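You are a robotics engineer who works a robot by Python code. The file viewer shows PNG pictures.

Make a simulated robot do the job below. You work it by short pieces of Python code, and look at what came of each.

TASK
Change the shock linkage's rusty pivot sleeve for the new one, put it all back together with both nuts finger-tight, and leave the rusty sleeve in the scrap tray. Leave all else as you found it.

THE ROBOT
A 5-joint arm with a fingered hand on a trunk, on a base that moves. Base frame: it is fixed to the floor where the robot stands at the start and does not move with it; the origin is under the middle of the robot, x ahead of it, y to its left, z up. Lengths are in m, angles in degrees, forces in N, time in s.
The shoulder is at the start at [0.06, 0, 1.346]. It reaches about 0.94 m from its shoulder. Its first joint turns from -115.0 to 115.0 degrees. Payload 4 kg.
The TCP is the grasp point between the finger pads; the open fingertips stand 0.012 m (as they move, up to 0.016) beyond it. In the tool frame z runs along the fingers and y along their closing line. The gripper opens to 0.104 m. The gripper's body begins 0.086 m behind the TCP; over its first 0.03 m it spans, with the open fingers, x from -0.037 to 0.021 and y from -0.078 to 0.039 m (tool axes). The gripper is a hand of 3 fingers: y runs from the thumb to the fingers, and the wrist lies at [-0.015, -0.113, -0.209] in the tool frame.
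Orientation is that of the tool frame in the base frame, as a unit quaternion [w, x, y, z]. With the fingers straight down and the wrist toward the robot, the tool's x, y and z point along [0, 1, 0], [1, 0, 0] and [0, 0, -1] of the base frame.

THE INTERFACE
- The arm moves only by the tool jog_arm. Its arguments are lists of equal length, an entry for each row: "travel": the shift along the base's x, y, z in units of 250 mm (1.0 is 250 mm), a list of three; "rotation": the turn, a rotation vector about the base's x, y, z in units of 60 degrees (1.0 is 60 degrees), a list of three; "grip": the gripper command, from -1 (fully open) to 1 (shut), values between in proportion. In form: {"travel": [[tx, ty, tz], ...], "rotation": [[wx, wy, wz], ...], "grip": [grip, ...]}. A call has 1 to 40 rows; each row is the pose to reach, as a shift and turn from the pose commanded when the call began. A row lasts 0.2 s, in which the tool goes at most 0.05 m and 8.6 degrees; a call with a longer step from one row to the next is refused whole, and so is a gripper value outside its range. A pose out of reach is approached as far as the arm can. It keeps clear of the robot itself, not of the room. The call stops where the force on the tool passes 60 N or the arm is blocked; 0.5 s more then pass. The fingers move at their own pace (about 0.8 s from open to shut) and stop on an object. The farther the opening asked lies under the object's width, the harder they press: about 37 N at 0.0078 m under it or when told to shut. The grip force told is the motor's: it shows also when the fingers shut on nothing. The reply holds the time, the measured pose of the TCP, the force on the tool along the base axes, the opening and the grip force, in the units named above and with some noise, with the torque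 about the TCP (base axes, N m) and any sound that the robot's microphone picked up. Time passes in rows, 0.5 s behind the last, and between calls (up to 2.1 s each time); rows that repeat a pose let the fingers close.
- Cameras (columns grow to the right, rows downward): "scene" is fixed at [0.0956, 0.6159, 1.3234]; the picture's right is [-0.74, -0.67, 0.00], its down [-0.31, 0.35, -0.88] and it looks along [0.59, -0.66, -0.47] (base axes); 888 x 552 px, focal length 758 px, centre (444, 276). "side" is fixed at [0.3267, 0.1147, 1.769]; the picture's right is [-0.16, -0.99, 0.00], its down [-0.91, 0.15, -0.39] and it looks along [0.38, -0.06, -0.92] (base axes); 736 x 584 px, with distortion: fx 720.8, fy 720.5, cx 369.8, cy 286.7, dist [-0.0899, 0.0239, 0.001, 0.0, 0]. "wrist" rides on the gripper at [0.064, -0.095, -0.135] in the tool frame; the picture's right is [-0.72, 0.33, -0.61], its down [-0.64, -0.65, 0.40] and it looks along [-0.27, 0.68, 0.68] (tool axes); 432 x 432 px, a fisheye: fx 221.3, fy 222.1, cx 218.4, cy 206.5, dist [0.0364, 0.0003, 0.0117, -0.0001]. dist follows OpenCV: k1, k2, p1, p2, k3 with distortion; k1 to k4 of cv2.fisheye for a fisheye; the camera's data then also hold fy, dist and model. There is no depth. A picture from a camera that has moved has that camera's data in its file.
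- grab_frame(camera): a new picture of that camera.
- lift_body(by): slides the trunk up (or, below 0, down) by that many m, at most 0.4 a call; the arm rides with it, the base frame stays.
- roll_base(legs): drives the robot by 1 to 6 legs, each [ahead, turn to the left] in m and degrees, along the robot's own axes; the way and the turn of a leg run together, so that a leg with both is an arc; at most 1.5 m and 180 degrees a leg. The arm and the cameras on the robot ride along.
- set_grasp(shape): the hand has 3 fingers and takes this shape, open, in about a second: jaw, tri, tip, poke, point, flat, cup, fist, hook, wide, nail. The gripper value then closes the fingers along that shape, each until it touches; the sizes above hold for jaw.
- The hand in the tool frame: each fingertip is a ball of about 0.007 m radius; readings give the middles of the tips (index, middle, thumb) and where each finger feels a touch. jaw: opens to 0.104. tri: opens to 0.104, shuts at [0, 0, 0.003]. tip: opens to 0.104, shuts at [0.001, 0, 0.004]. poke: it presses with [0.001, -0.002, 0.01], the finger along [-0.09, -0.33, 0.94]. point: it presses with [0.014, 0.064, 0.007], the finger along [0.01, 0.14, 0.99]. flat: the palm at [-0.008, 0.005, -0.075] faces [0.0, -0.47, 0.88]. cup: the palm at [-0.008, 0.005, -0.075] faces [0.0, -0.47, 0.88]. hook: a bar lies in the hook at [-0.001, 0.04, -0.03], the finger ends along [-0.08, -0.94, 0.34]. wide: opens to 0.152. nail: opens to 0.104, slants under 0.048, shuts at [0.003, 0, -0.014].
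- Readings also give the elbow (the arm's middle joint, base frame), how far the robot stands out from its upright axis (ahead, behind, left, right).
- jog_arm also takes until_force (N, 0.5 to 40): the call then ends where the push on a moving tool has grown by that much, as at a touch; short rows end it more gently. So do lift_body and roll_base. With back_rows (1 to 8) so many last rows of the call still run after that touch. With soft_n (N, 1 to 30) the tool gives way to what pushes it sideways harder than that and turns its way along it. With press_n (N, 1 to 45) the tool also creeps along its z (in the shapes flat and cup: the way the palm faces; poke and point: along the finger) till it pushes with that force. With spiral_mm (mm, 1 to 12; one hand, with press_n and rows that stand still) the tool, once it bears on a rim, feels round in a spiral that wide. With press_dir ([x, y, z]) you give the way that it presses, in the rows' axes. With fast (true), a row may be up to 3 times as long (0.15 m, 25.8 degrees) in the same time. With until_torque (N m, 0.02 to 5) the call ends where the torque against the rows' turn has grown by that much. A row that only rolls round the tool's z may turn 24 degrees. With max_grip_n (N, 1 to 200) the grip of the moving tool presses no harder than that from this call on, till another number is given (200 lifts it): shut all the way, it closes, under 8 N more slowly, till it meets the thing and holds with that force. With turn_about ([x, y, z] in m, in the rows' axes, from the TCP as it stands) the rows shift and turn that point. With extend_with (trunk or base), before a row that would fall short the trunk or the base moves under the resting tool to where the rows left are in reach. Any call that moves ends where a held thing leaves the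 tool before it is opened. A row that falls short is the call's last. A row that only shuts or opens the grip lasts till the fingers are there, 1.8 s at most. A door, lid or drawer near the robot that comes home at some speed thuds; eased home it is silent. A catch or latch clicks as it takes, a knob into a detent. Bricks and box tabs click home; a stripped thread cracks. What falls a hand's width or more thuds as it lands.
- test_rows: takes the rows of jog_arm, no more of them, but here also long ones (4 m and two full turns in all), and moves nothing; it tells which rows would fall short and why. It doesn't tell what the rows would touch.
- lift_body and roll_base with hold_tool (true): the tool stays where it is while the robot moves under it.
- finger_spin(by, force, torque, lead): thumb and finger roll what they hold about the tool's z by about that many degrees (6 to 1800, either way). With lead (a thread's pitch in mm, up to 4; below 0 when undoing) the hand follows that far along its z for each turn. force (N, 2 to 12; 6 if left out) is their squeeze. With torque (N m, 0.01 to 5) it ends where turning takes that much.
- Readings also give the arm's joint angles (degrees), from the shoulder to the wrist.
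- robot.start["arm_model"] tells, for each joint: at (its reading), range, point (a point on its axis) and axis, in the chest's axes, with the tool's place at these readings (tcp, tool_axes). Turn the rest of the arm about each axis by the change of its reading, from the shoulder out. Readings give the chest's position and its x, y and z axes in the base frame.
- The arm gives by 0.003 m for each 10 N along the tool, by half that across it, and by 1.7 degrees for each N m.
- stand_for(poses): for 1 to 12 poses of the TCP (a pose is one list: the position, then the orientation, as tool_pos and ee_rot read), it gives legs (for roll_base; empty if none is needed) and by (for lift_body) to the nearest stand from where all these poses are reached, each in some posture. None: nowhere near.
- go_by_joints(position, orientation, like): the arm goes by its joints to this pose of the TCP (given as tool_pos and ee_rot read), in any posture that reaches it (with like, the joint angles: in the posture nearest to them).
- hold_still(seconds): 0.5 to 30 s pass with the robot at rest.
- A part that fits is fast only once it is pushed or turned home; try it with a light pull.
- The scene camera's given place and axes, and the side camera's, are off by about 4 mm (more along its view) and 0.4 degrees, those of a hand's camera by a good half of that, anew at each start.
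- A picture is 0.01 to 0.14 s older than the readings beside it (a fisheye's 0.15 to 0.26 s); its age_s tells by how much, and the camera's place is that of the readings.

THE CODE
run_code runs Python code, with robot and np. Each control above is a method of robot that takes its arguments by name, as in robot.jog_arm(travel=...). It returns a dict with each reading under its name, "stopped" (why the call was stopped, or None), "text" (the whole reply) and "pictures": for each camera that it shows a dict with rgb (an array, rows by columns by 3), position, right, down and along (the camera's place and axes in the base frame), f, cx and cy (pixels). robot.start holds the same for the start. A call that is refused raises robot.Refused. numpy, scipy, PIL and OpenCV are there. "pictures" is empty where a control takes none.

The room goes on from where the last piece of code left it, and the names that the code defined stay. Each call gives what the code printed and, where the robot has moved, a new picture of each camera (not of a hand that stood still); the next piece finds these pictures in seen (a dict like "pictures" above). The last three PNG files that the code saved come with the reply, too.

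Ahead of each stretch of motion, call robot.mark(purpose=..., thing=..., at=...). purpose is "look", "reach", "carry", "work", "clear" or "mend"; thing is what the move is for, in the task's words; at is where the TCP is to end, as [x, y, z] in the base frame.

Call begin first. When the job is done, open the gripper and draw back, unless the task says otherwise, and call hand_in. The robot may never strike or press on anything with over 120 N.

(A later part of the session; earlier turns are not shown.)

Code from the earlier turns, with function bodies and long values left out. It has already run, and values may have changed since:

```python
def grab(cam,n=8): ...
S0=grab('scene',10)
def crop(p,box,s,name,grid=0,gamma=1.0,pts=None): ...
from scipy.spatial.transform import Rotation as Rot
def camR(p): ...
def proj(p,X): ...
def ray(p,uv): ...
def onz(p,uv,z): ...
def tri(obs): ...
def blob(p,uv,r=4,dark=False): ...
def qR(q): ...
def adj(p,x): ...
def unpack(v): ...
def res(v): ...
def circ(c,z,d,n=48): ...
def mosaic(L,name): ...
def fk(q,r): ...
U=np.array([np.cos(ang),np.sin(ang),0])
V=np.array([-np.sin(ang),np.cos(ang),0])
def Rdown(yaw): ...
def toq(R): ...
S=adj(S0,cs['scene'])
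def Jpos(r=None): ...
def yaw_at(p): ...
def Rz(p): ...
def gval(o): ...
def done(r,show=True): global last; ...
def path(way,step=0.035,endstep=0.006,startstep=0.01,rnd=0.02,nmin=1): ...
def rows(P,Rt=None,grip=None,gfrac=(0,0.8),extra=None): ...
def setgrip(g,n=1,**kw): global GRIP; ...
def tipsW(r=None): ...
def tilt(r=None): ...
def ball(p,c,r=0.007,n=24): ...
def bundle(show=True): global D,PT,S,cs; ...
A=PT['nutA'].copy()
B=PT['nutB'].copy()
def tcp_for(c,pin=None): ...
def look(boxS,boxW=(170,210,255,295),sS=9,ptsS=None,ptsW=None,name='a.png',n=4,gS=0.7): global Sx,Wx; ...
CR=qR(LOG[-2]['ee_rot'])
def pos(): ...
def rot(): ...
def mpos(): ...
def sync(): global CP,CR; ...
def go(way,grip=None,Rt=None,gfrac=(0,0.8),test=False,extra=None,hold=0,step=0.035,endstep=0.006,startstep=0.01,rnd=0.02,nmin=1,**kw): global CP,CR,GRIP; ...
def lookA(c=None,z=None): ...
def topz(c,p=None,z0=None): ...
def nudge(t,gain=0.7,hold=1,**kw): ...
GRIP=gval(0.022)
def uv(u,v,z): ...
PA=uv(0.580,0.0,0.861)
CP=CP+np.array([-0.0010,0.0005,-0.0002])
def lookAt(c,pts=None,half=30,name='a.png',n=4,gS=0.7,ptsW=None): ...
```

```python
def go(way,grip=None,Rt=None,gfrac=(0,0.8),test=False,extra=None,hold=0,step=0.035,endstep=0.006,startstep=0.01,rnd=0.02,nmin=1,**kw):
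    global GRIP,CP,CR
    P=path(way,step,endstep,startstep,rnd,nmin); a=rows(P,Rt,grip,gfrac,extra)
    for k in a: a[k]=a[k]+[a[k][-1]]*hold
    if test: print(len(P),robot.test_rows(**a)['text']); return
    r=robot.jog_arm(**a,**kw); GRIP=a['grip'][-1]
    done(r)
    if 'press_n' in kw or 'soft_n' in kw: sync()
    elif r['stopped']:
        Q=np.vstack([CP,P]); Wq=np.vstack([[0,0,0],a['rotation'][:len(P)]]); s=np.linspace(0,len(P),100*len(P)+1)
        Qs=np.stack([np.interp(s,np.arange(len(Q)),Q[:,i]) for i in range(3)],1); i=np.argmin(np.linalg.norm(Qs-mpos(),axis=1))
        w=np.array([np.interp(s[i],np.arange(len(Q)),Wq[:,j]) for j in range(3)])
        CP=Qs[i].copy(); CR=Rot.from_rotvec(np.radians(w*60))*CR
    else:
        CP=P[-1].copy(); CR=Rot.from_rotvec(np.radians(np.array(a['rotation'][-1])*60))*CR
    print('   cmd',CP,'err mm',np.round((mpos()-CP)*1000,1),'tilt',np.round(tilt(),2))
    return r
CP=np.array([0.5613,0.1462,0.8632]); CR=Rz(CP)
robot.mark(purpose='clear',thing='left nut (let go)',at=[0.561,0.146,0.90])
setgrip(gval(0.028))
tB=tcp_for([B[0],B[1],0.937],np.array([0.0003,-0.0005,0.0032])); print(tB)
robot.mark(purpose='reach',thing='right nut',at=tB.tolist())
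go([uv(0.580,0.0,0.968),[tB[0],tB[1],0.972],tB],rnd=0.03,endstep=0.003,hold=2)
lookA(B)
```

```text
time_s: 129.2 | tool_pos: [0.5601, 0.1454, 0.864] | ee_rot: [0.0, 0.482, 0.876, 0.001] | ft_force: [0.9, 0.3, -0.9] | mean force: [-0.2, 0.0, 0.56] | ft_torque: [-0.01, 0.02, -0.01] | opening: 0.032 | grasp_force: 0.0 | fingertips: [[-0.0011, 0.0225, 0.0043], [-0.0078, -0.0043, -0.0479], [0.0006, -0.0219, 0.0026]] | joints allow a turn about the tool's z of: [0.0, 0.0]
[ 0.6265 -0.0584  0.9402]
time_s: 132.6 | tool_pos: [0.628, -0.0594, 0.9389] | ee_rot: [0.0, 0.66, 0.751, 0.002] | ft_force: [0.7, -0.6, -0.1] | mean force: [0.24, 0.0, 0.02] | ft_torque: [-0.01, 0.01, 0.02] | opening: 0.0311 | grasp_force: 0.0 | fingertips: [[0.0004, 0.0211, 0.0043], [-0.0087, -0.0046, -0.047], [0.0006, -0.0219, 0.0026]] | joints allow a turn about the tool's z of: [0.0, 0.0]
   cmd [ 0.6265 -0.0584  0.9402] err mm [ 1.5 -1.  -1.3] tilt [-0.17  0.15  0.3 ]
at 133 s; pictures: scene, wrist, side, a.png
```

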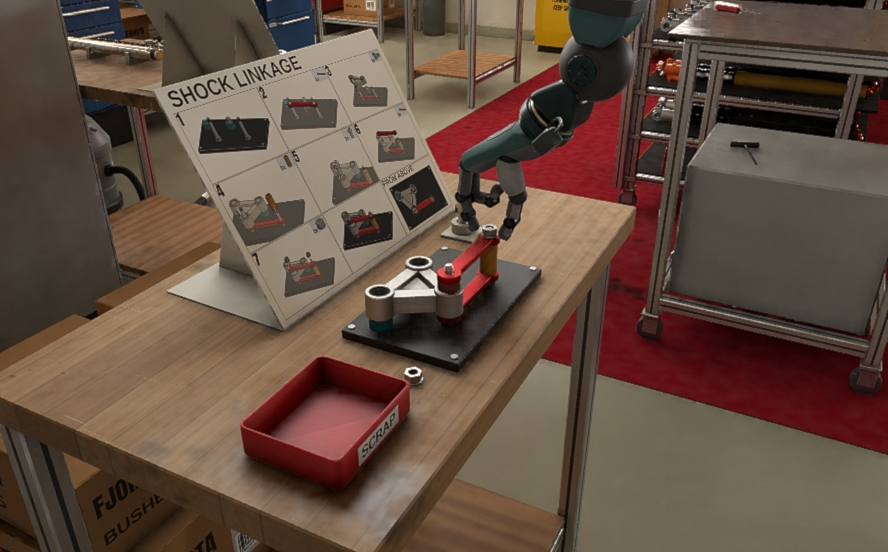

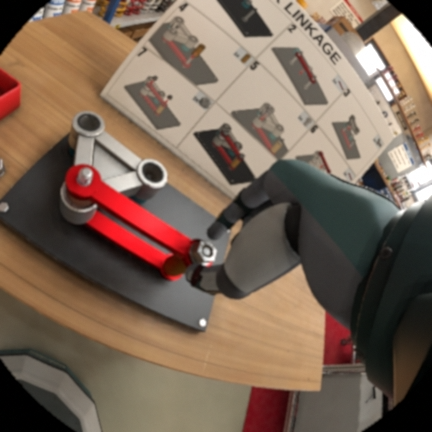

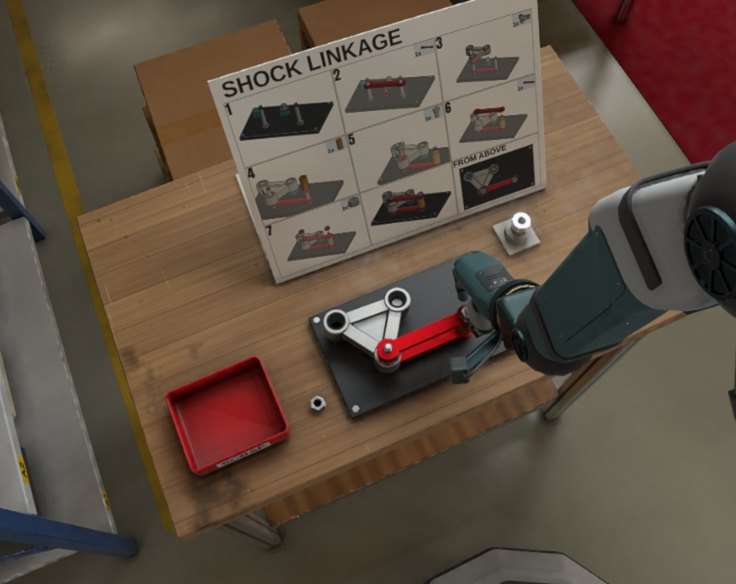

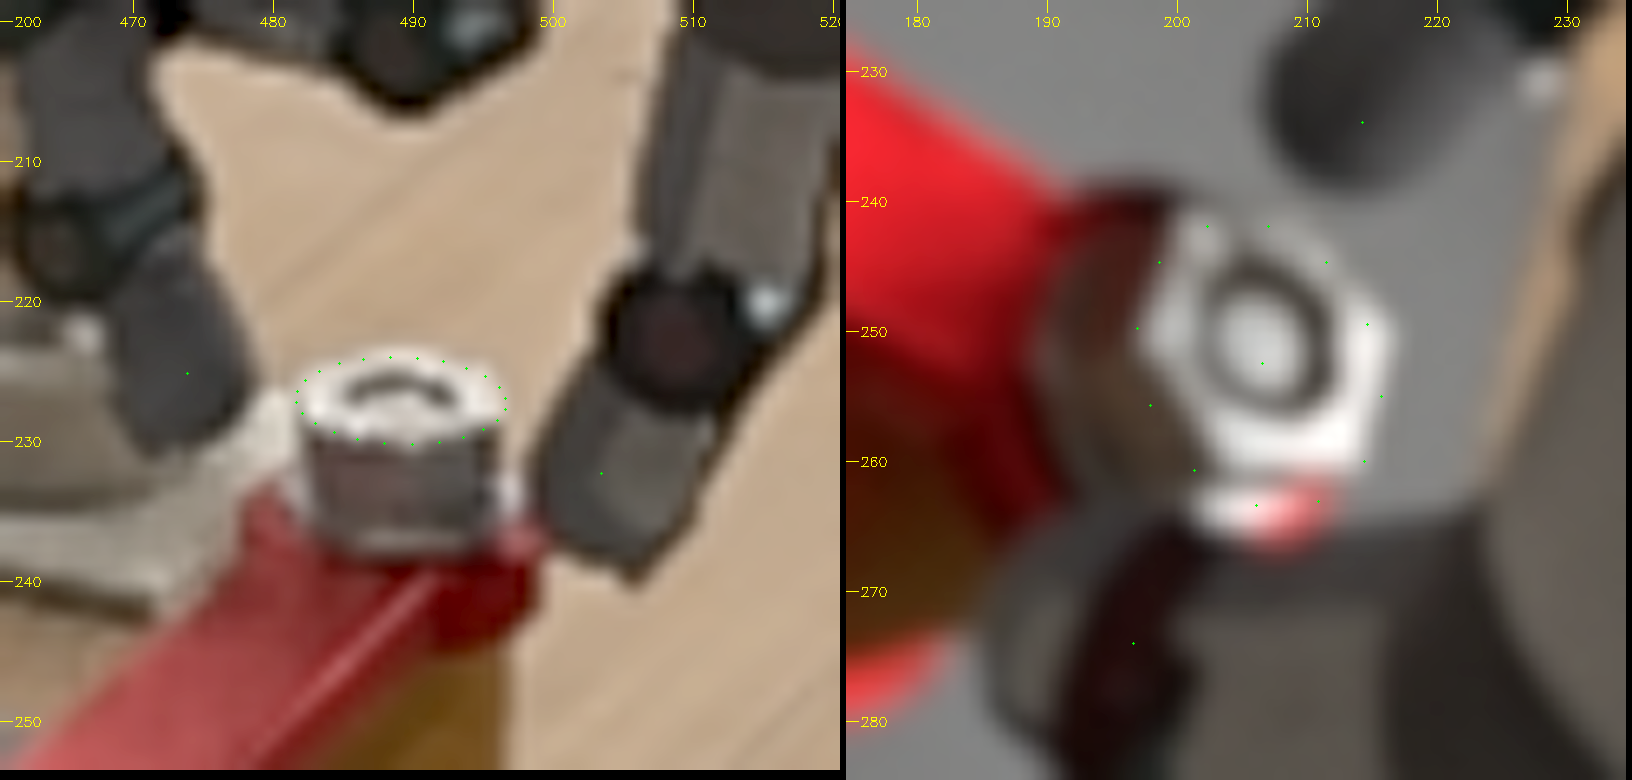

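```python
go([CP+[-0.0005,0.0007,0.0013]],step=0.003,hold=1,grip=gval(0.026))
robot.mark(purpose='work',thing='right nut (undo it)',at=[0.6265,-0.0584,0.9455])
r=done(robot.finger_spin(by=-360,force=5))
lookA(B); topz(B,S0); topz(B)
```

```text
time_s: 133.4 | tool_pos: [0.6285, -0.0584, 0.9414] | ee_rot: [0.0, 0.658, 0.753, 0.001] | ft_force: [0.1, -0.5, 0.0] | ft_torque: [-0.01, 0.02, -0.01] | opening: 0.0256 | grasp_force: 0.1 | fingertips: [[0.0014, 0.0175, 0.0043], [-0.0083, -0.0035, -0.0475], [-0.0003, -0.0196, 0.0036]] | joints allow a turn about the tool's z of: [0.0, 0.0]
   cmd [ 0.626  -0.0577  0.9415] err mm [ 2.5 -0.7 -0.1] tilt [-0.09  0.08  0.09]
time_s: 158.1 | tool_pos: [0.6268, -0.0577, 0.9411] | ee_rot: [0.0, 0.658, 0.753, 0.001] | ft_force: [0.1, -0.4, 1.0] | mean force: [0.61, 0.16, 0.09] | ft_torque: [-0.01, 0.03, -0.01] | opening: 0.0284 | grasp_force: 0.0 | fingertips: [[0.0014, 0.0175, 0.0043], [-0.0089, -0.0027, -0.0466], [0.0002, -0.022, 0.0018]] | fingers rolled: -358.0 | strokes: 11
[213 214 215 216 217 218 219 220 221 222 223 224 225 226 227 228 229 230 231 232 233 234 235]
[108 111 113 111 107 107 106 104 102 101 127 201 138  84 185 212 214 143  60  43  47  44  39]
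px/mm [ 0.0243 -0.7404]
[213 214 215 216 217 218 219 220 221 222 223 224 225 226 227 228 229 230 231 232 233 234 235]
[107 111 113 111 107 107 106 105 106 128 165  75  10  58 136 117  69  61  62  62  62  59  38]
px/mm [ 0.0243 -0.7404]
at 158 s; pictures: scene, wrist, side, a.png
```

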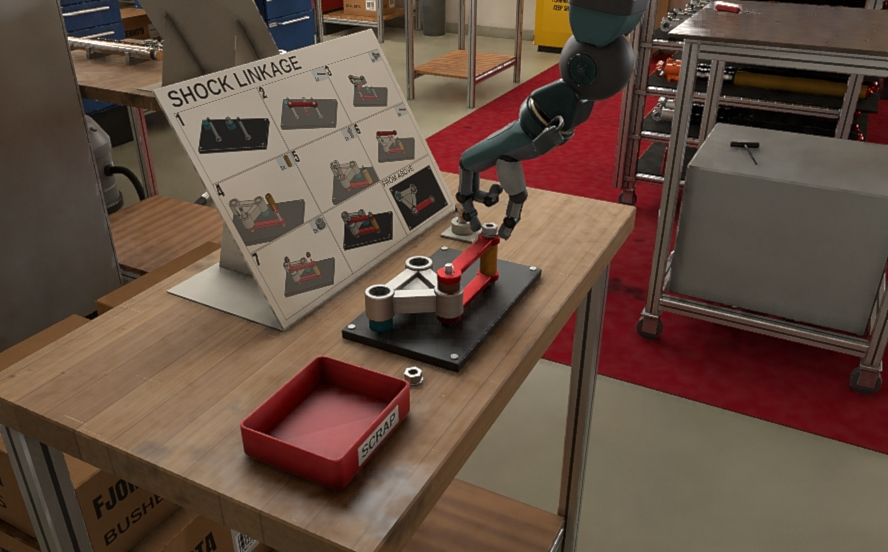

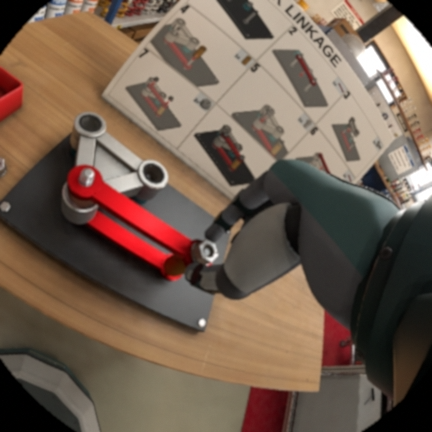

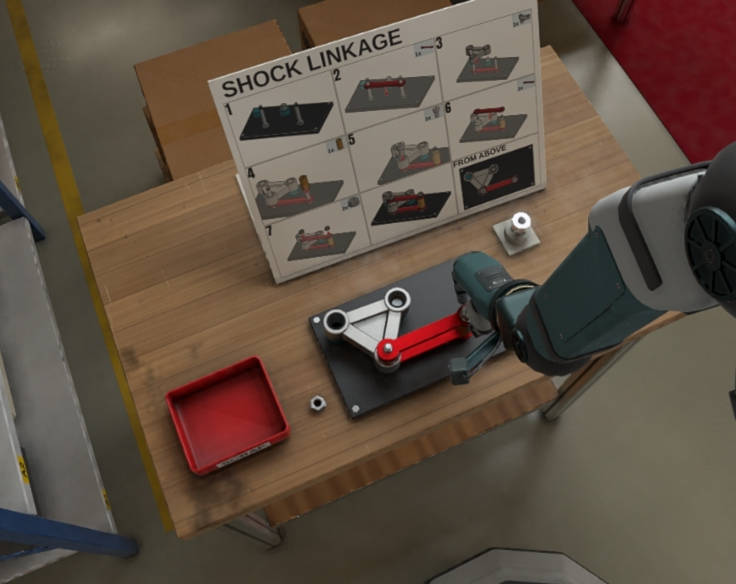

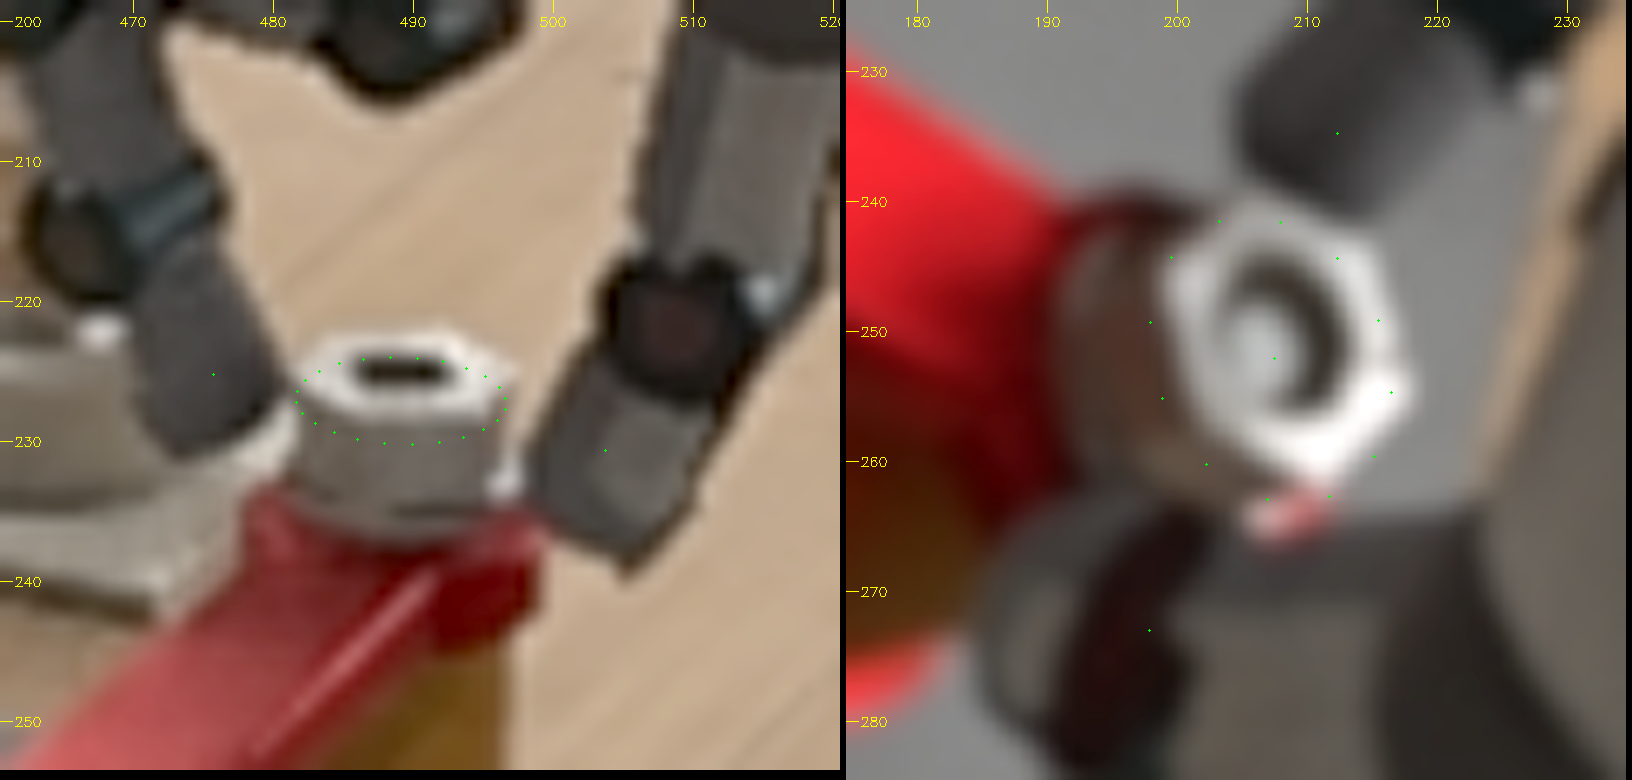

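```python
go([CP+[0,0,0.0014]],step=0.003,grip=gval(0.024))
r=done(robot.finger_spin(by=-360,force=5))
lookA(B); topz(B)
```

```text
time_s: 158.8 | tool_pos: [0.6273, -0.0576, 0.9417] | ee_rot: [0.0, 0.658, 0.753, 0.001] | ft_force: [0.4, -0.1, 1.0] | ft_torque: [0.0, -0.03, 0.0] | opening: 0.0244 | grasp_force: 0.2 | fingertips: [[0.0006, 0.0173, 0.0043], [-0.0089, -0.0042, -0.0488], [0.0, -0.0196, 0.003]] | joints allow a turn about the tool's z of: [0.0, 0.0]
   cmd [ 0.626  -0.0577  0.9429] err mm [ 1.3  0.1 -1.2] tilt [-0.09  0.08  0.2 ]
time_s: 185.4 | tool_pos: [0.6269, -0.058, 0.942] | ee_rot: [0.001, 0.658, 0.753, 0.001] | ft_force: [0.1, 0.4, 0.5] | mean force: [-0.74, -0.19, 0.16] | ft_torque: [0.01, 0.03, 0.01] | opening: 0.0207 | grasp_force: 0.2 | fingertips: [[-0.0004, 0.0164, 0.0045], [-0.0087, -0.0027, -0.0475], [-0.0003, -0.0192, 0.0033]] | fingers rolled: -359.0 | strokes: 12
[213 214 215 216 217 218 219 220 221 222 223 224 225 226 227 228 229 230 231 232 233 234 235]
[108 110 112 111 107 108 108 121 160 104  33  17  86 169  95  52  53  52  48  50  56  63  42]
px/mm [ 0.0243 -0.7404]
at 185 s; pictures: scene, wrist, side, a.png
```

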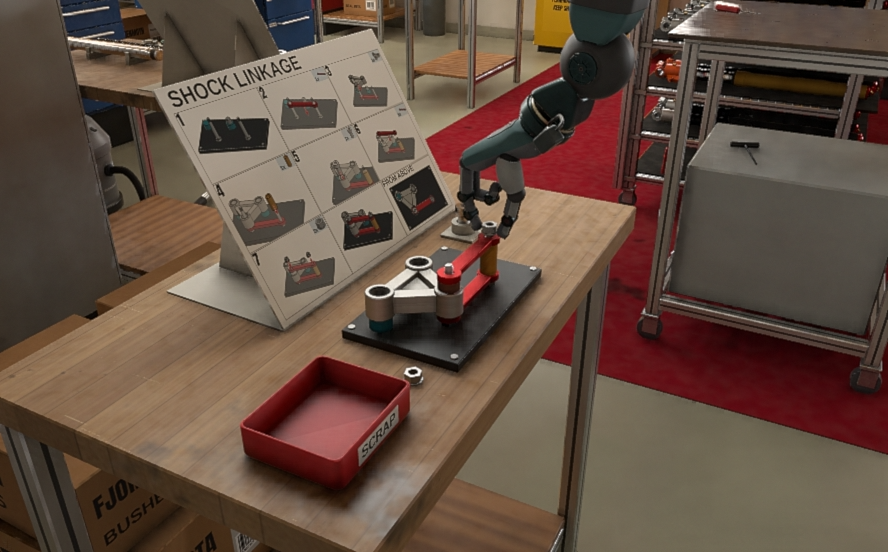

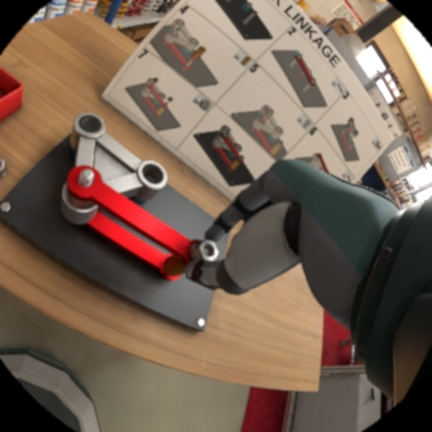

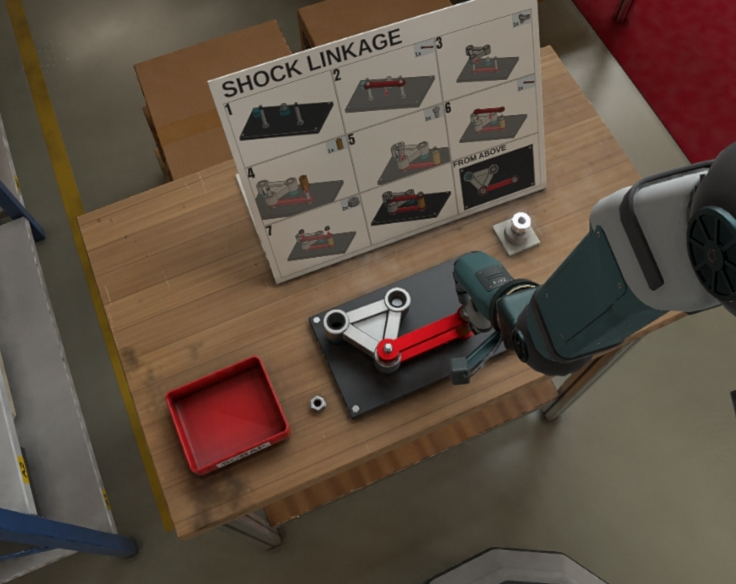

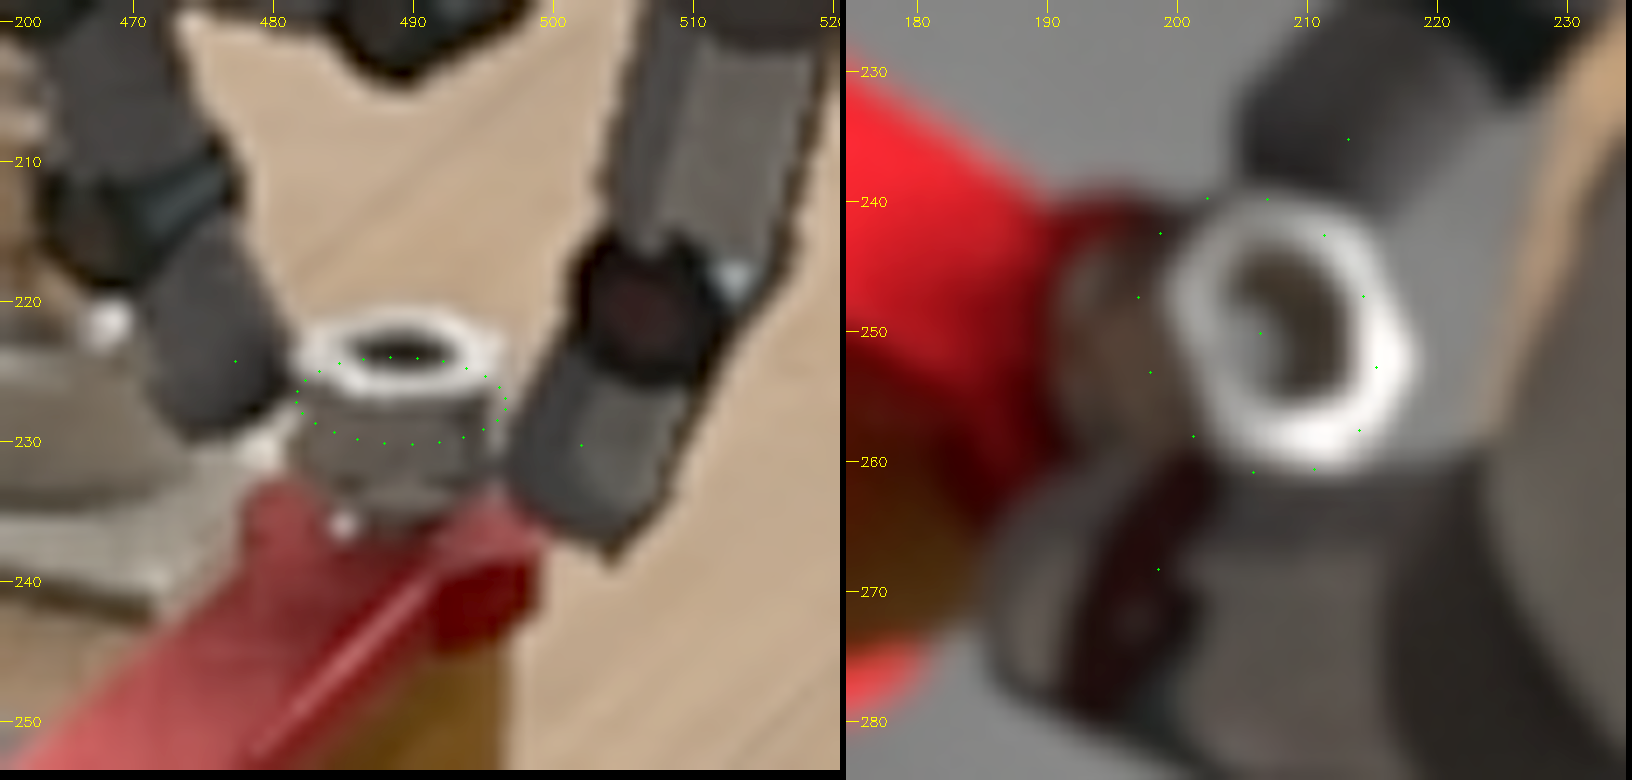

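```python
go([CP+[0,0,0.0024]],step=0.003,grip=gval(0.024))
r=done(robot.finger_spin(by=-360,force=5))
lookA(B); topz(B)
```

```text
time_s: 186.0 | tool_pos: [0.6264, -0.0579, 0.9446] | ee_rot: [0.0, 0.658, 0.753, 0.001] | ft_force: [0.5, 0.8, 0.3] | ft_torque: [0.02, 0.01, -0.01] | opening: 0.023 | grasp_force: 0.2 | fingertips: [[-0.0002, 0.0195, 0.0042], [-0.0076, -0.0028, -0.0469], [0.0002, -0.0207, 0.0029]] | joints allow a turn about the tool's z of: [0.0, 0.0]
   cmd [ 0.626  -0.0577  0.9453] err mm [ 0.4 -0.2 -0.7] tilt [-0.09  0.08  0.18]
time_s: 195.2 | tool_pos: [0.6288, -0.0581, 0.9444] | ee_rot: [0.0, 0.658, 0.753, 0.001] | ft_force: [1.4, 0.1, -0.2] | mean force: [-1.64, -0.64, 0.2] | ft_torque: [0.0, 0.0, 0.0] | opening: 0.0176 | grasp_force: 0.1 | fingertips: [[0.0083, 0.016, 0.0046], [-0.008, -0.0018, -0.0483], [-0.0086, -0.0173, 0.0028]] | fingers rolled: -125.0 | strokes: 3 | stopped: it turns too hard, or the strokes slip, at about 0.04 N m
[213 214 215 216 217 218 219 220 221 222 223 224 225 226 227 228 229 230 231 232 233 234 235]
[108 111 113 111 108 108 113 144 187  86   6  67 160 153  72  44  48  47  46  46  33  48  29]
px/mm [ 0.0243 -0.7404]
at 195 s; pictures: scene, wrist, side, a.png
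```

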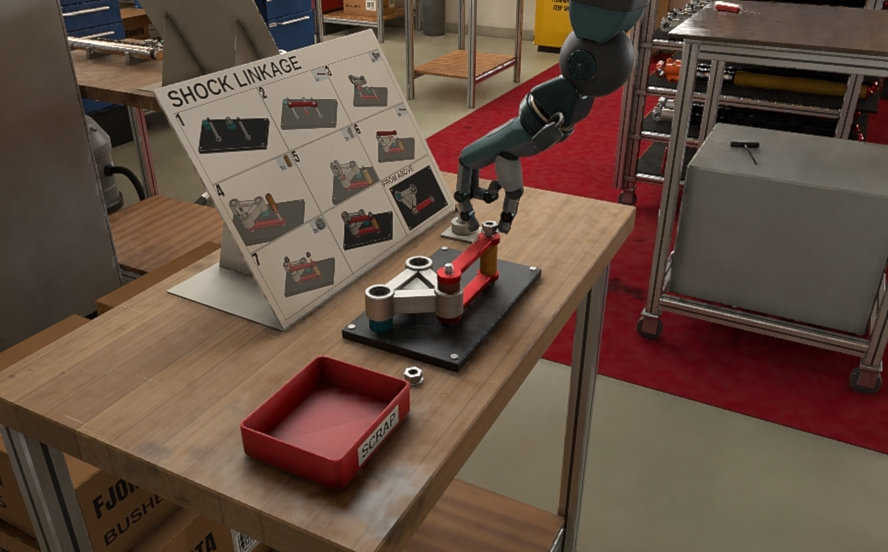

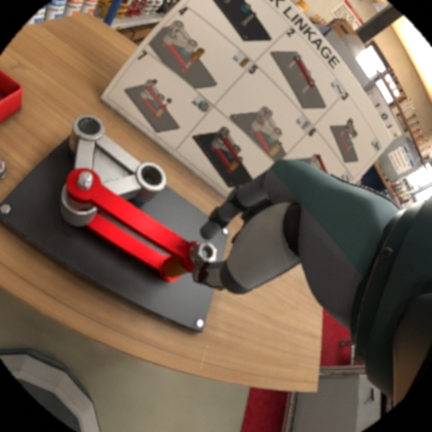

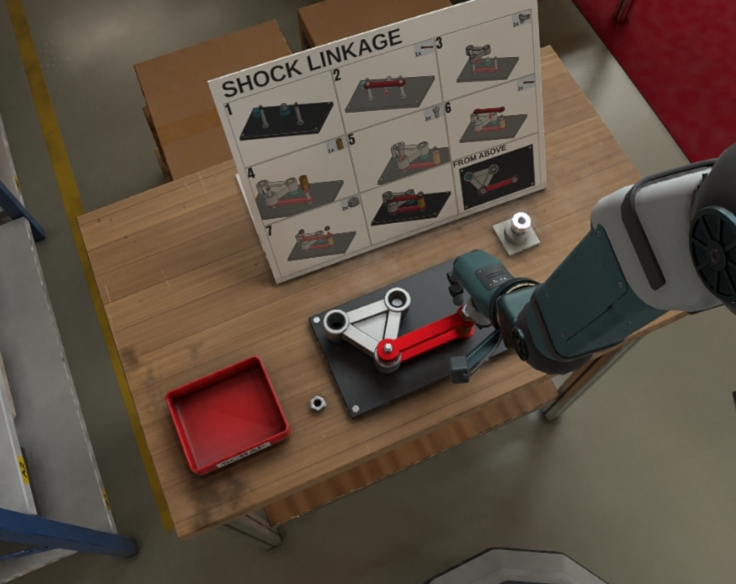

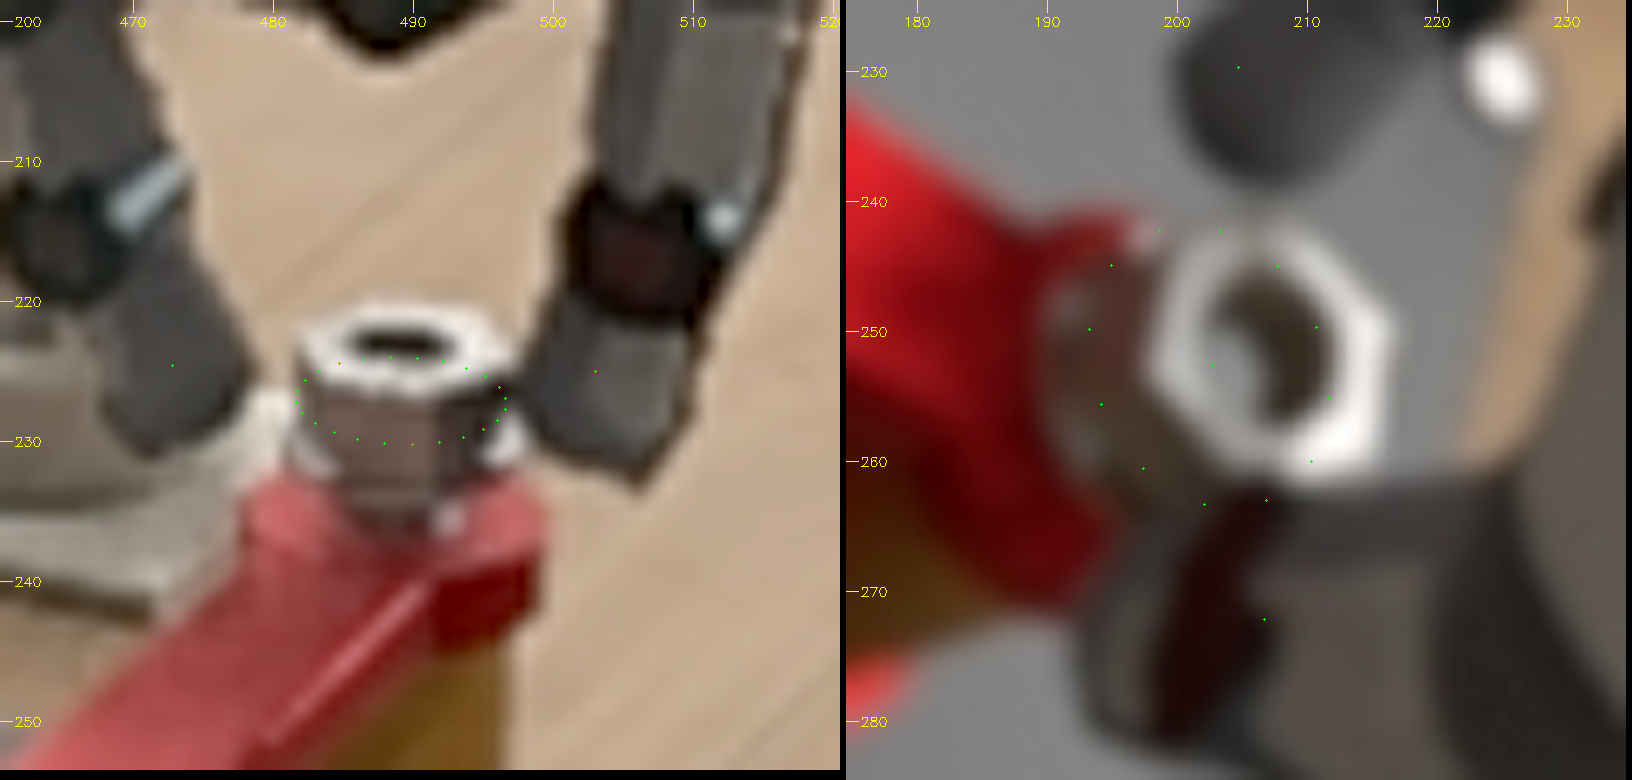

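```python
r=done(robot.finger_spin(by=-180,force=5))
lookA(B); topz(B)
```

```text
time_s: 211.9 | tool_pos: [0.6288, -0.0581, 0.9444] | ee_rot: [0.0, 0.658, 0.753, 0.001] | ft_force: [-0.4, 0.1, 0.5] | mean force: [-2.14, -0.61, 0.48] | ft_torque: [0.0, -0.01, -0.04] | opening: 0.0188 | grasp_force: 0.2 | fingertips: [[0.0006, 0.0187, 0.0046], [-0.0083, -0.0035, -0.0476], [-0.0008, -0.0186, 0.0047]] | fingers rolled: -178.0 | strokes: 7
[213 214 215 216 217 218 219 220 221 222 223 224 225 226 227 228 229 230 231 232 233 234 235]
[108 110 112 110 107 107 136 215 111  15  32 108 161  89  64  67  65  62  60  50  73  45  19]
px/mm [ 0.0243 -0.7404]
at 212 s; pictures: scene, wrist, side, a.png
```

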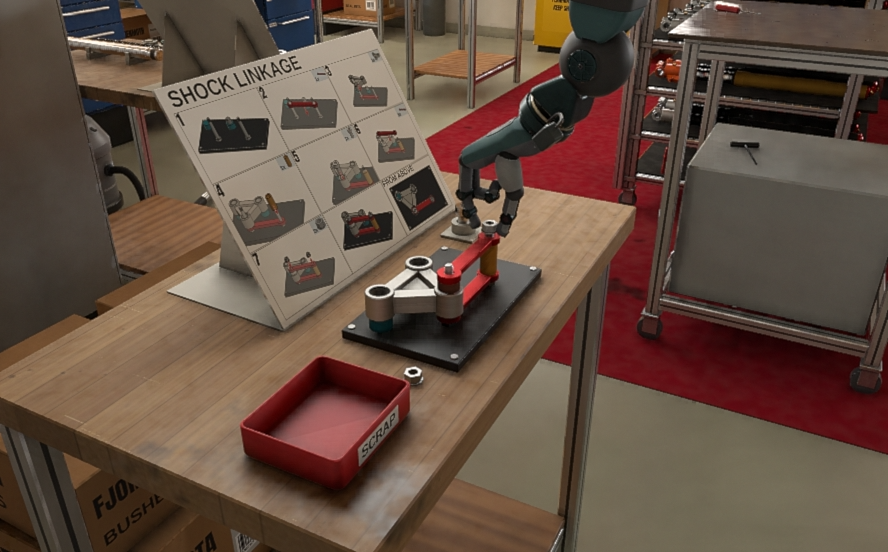

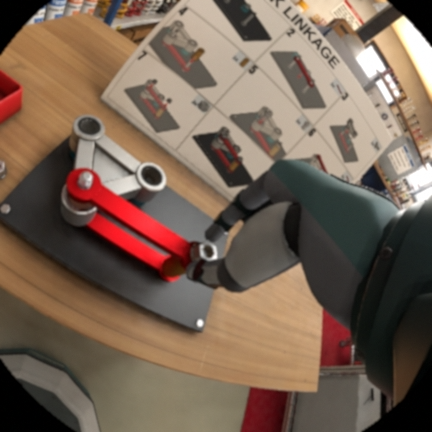

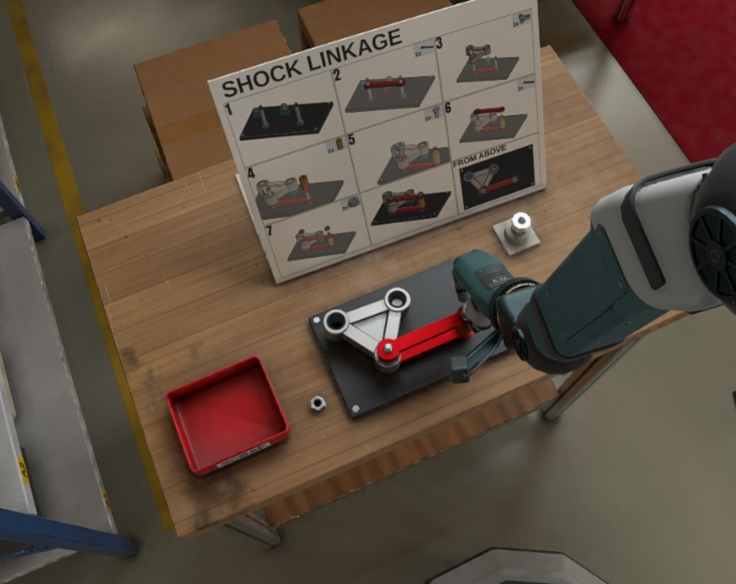

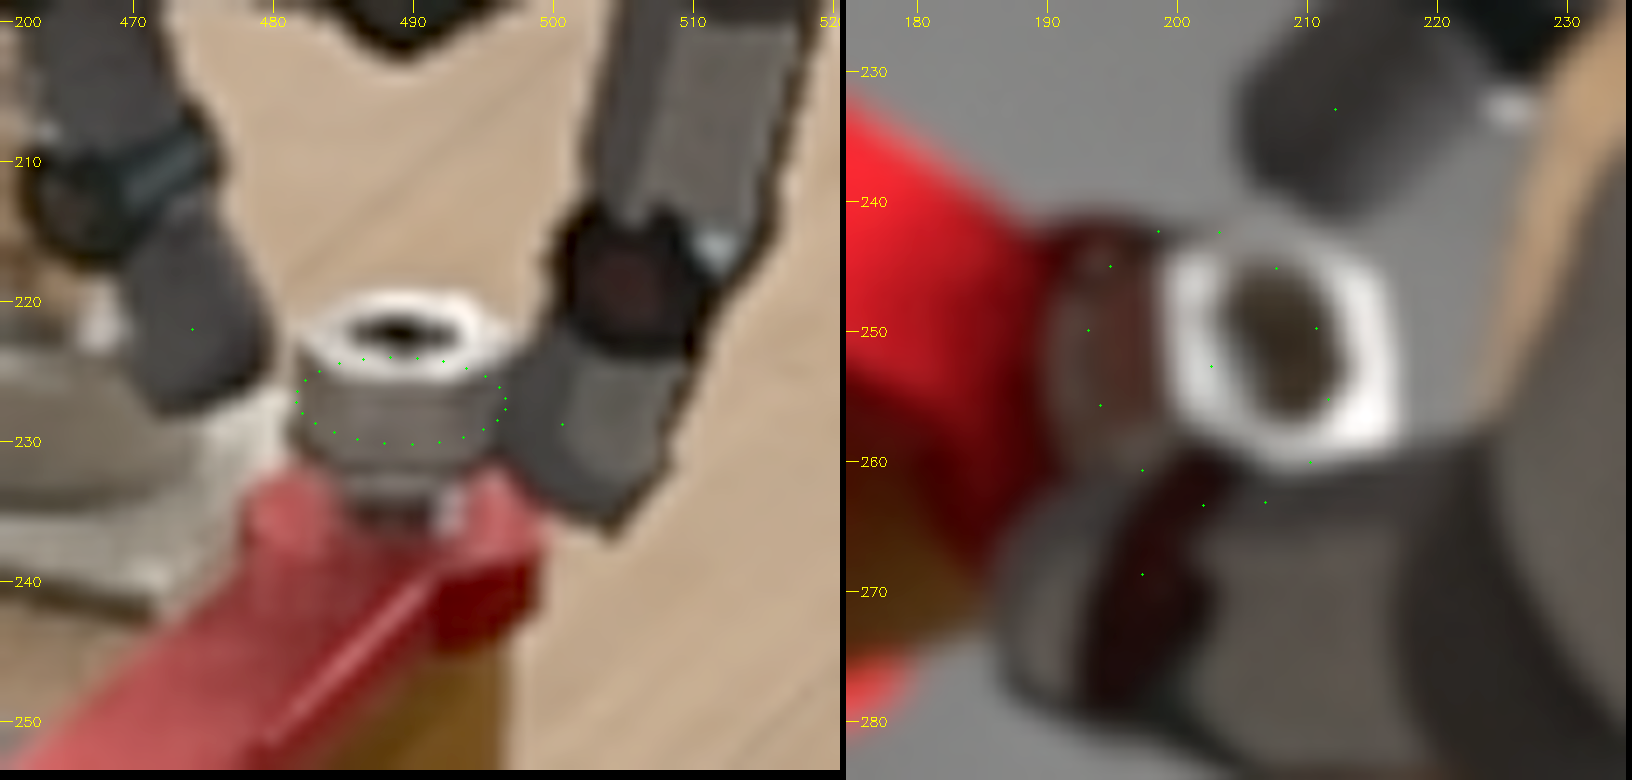

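```python
go([CP+[-0.0005,0,0.0008]],step=0.003,grip=gval(0.021))
setgrip(1.0,max_grip_n=4)
robot.mark(purpose='carry',thing='right nut (lift it off its stud)',at=[0.6265,-0.0584,0.957])
go([CP+[0,0,0.011]],step=0.003,endstep=0.003,startstep=0.002,until_force=3,hold=1)
lookA(B,z=0.955)
```

```text
time_s: 212.4 | tool_pos: [0.6275, -0.0586, 0.9451] | ee_rot: [0.001, 0.658, 0.753, 0.001] | ft_force: [0.7, 0.3, -0.8] | ft_torque: [0.0, -0.04, -0.01] | opening: 0.0199 | grasp_force: 0.1 | fingertips: [[0.0004, 0.0186, 0.0038], [-0.0091, -0.0039, -0.0472], [-0.0001, -0.018, 0.0024]] | joints allow a turn about the tool's z of: [0.0, 0.0]
   cmd [ 0.6255 -0.0577  0.9461] err mm [ 2.  -0.9 -1. ] tilt [-0.16 -0.01  0.08]
time_s: 213.5 | tool_pos: [0.6273, -0.0587, 0.9449] | ee_rot: [0.002, 0.658, 0.753, 0.002] | ft_force: [0.2, 0.3, 0.1] | mean force: [-0.42, -0.03, 0.12] | ft_torque: [0.01, 0.02, 0.0] | opening: 0.0114 | grasp_force: 4.4 | fingertips: [[0.0004, 0.0133, 0.004], [-0.009, -0.0028, -0.0513], [0.0, -0.0158, 0.0022]] | touch: [[0.0001, 0.008, 0.0045], -, [0.0002, -0.0092, 0.004]] | joints allow a turn about the tool's z of: [0.0, 0.0]
time_s: 214.5 | tool_pos: [0.6267, -0.058, 0.9479] | ee_rot: [0.001, 0.658, 0.753, 0.001] | ft_force: [-0.4, 0.4, 3.2] | ft_torque: [0.04, 0.0, -0.02] | opening: 0.0116 | grasp_force: 3.7 | fingertips: [[0.0012, 0.0127, 0.0039], [-0.0086, -0.0031, -0.0551], [-0.0006, -0.0144, 0.0031]] | touch: [[0.0001, 0.0076, 0.0037], -, [-0.0004, -0.0089, 0.0031]] | joints allow a turn about the tool's z of: [0.0, 0.0] | stopped in row 2: the force on the tool changed by as much as was asked; the commanded pose now lies on the row's line, as far along as the tool got
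   cmd [ 0.6255 -0.0577  0.9479] err mm [ 1.2 -0.3  0. ] tilt [-0.16 -0.01  0.16]
at 215 s; pictures: scene, wrist, side, a.png
```

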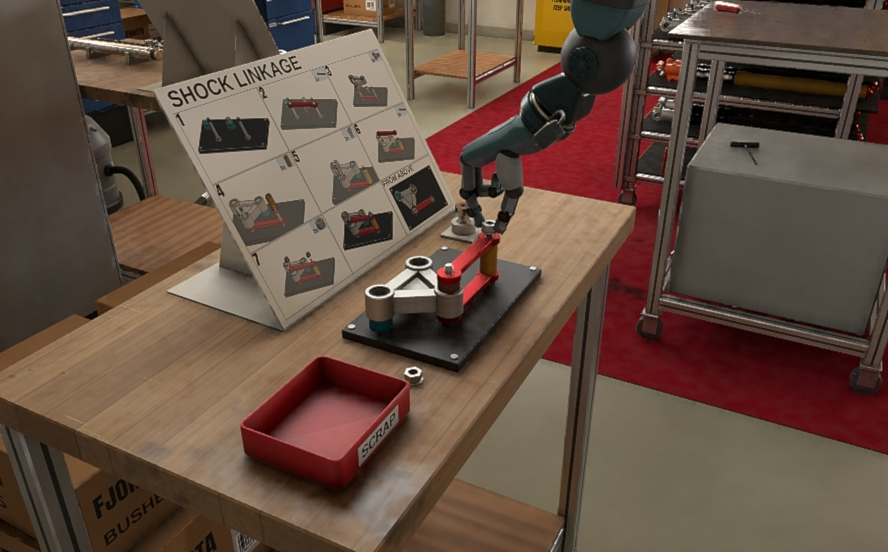

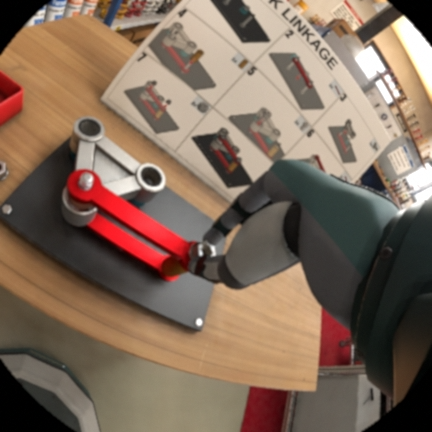

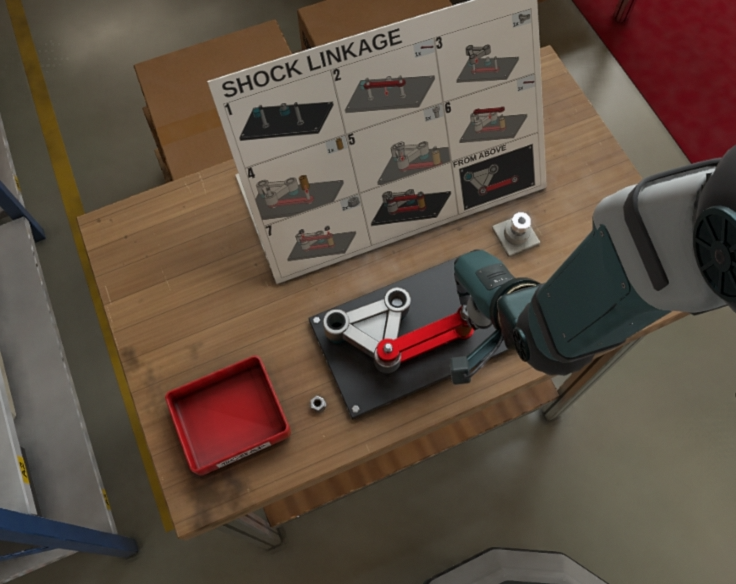

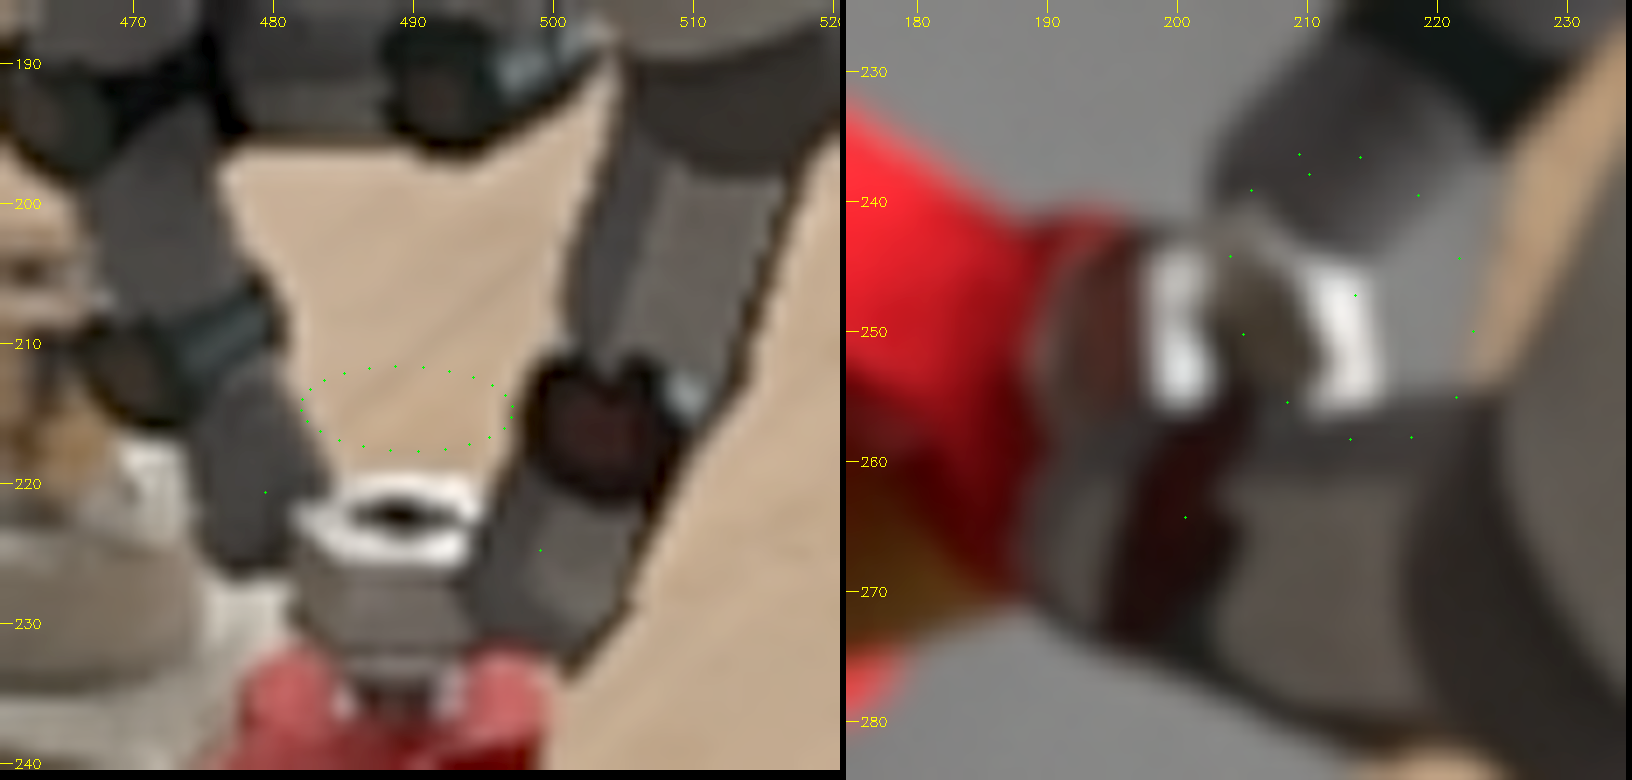

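```python
robot.mark(purpose='work',thing='right nut (undo it)',at=[0.6265,-0.0584,0.9455])
setgrip(gval(0.024))
go([[0.6255,-0.0577,0.9455]],step=0.003,hold=1)
r=done(robot.finger_spin(by=-120,force=5))
lookA(B); topz(B)
```

```text
time_s: 215.8 | tool_pos: [0.6255, -0.0578, 0.9474] | ee_rot: [0.001, 0.658, 0.753, 0.001] | ft_force: [-0.5, -0.1, 0.8] | mean force: [-0.02, 0.12, 0.8] | ft_torque: [-0.01, -0.02, 0.01] | opening: 0.0232 | grasp_force: 0.1 | fingertips: [[-0.0001, 0.0205, 0.0043], [-0.009, -0.0032, -0.0507], [0.0003, -0.0205, 0.0032]] | joints allow a turn about the tool's z of: [0.0, 0.0]
time_s: 216.4 | tool_pos: [0.6249, -0.0568, 0.9426] | ee_rot: [0.001, 0.658, 0.753, 0.001] | ft_force: [-0.7, 0.8, -0.1] | ft_torque: [-0.01, -0.01, -0.02] | opening: 0.0258 | grasp_force: 0.1 | fingertips: [[-0.0001, 0.0205, 0.0043], [-0.0091, -0.0041, -0.0474], [0.0002, -0.0207, 0.0024]] | joints allow a turn about the tool's z of: [0.0, 0.0]
   cmd [ 0.6255 -0.0577  0.9455] err mm [-0.6  0.9 -2.9] tilt [-0.16 -0.01  0.33]
time_s: 229.2 | tool_pos: [0.6251, -0.0568, 0.9422] | ee_rot: [0.001, 0.658, 0.753, 0.001] | ft_force: [0.2, -0.2, -1.0] | mean force: [0.91, 0.05, 1.06] | ft_torque: [0.03, -0.01, -0.01] | opening: 0.023 | grasp_force: 0.2 | fingertips: [[0.0013, 0.0181, 0.0036], [-0.0081, -0.0027, -0.0464], [0.0002, -0.0207, 0.0024]] | fingers rolled: -119.0 | strokes: 5
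[213 214 215 216 217 218 219 220 221 222 223 224 225 226 227 228 229 230 231 232 233 234 235]
[108 111 112 111 107 108 139 210 100   7  60 149 162  79  48  51  50  48  48  38  53  36  17]
px/mm [ 0.0243 -0.7404]
at 229 s; pictures: scene, wrist, side, a.png
```

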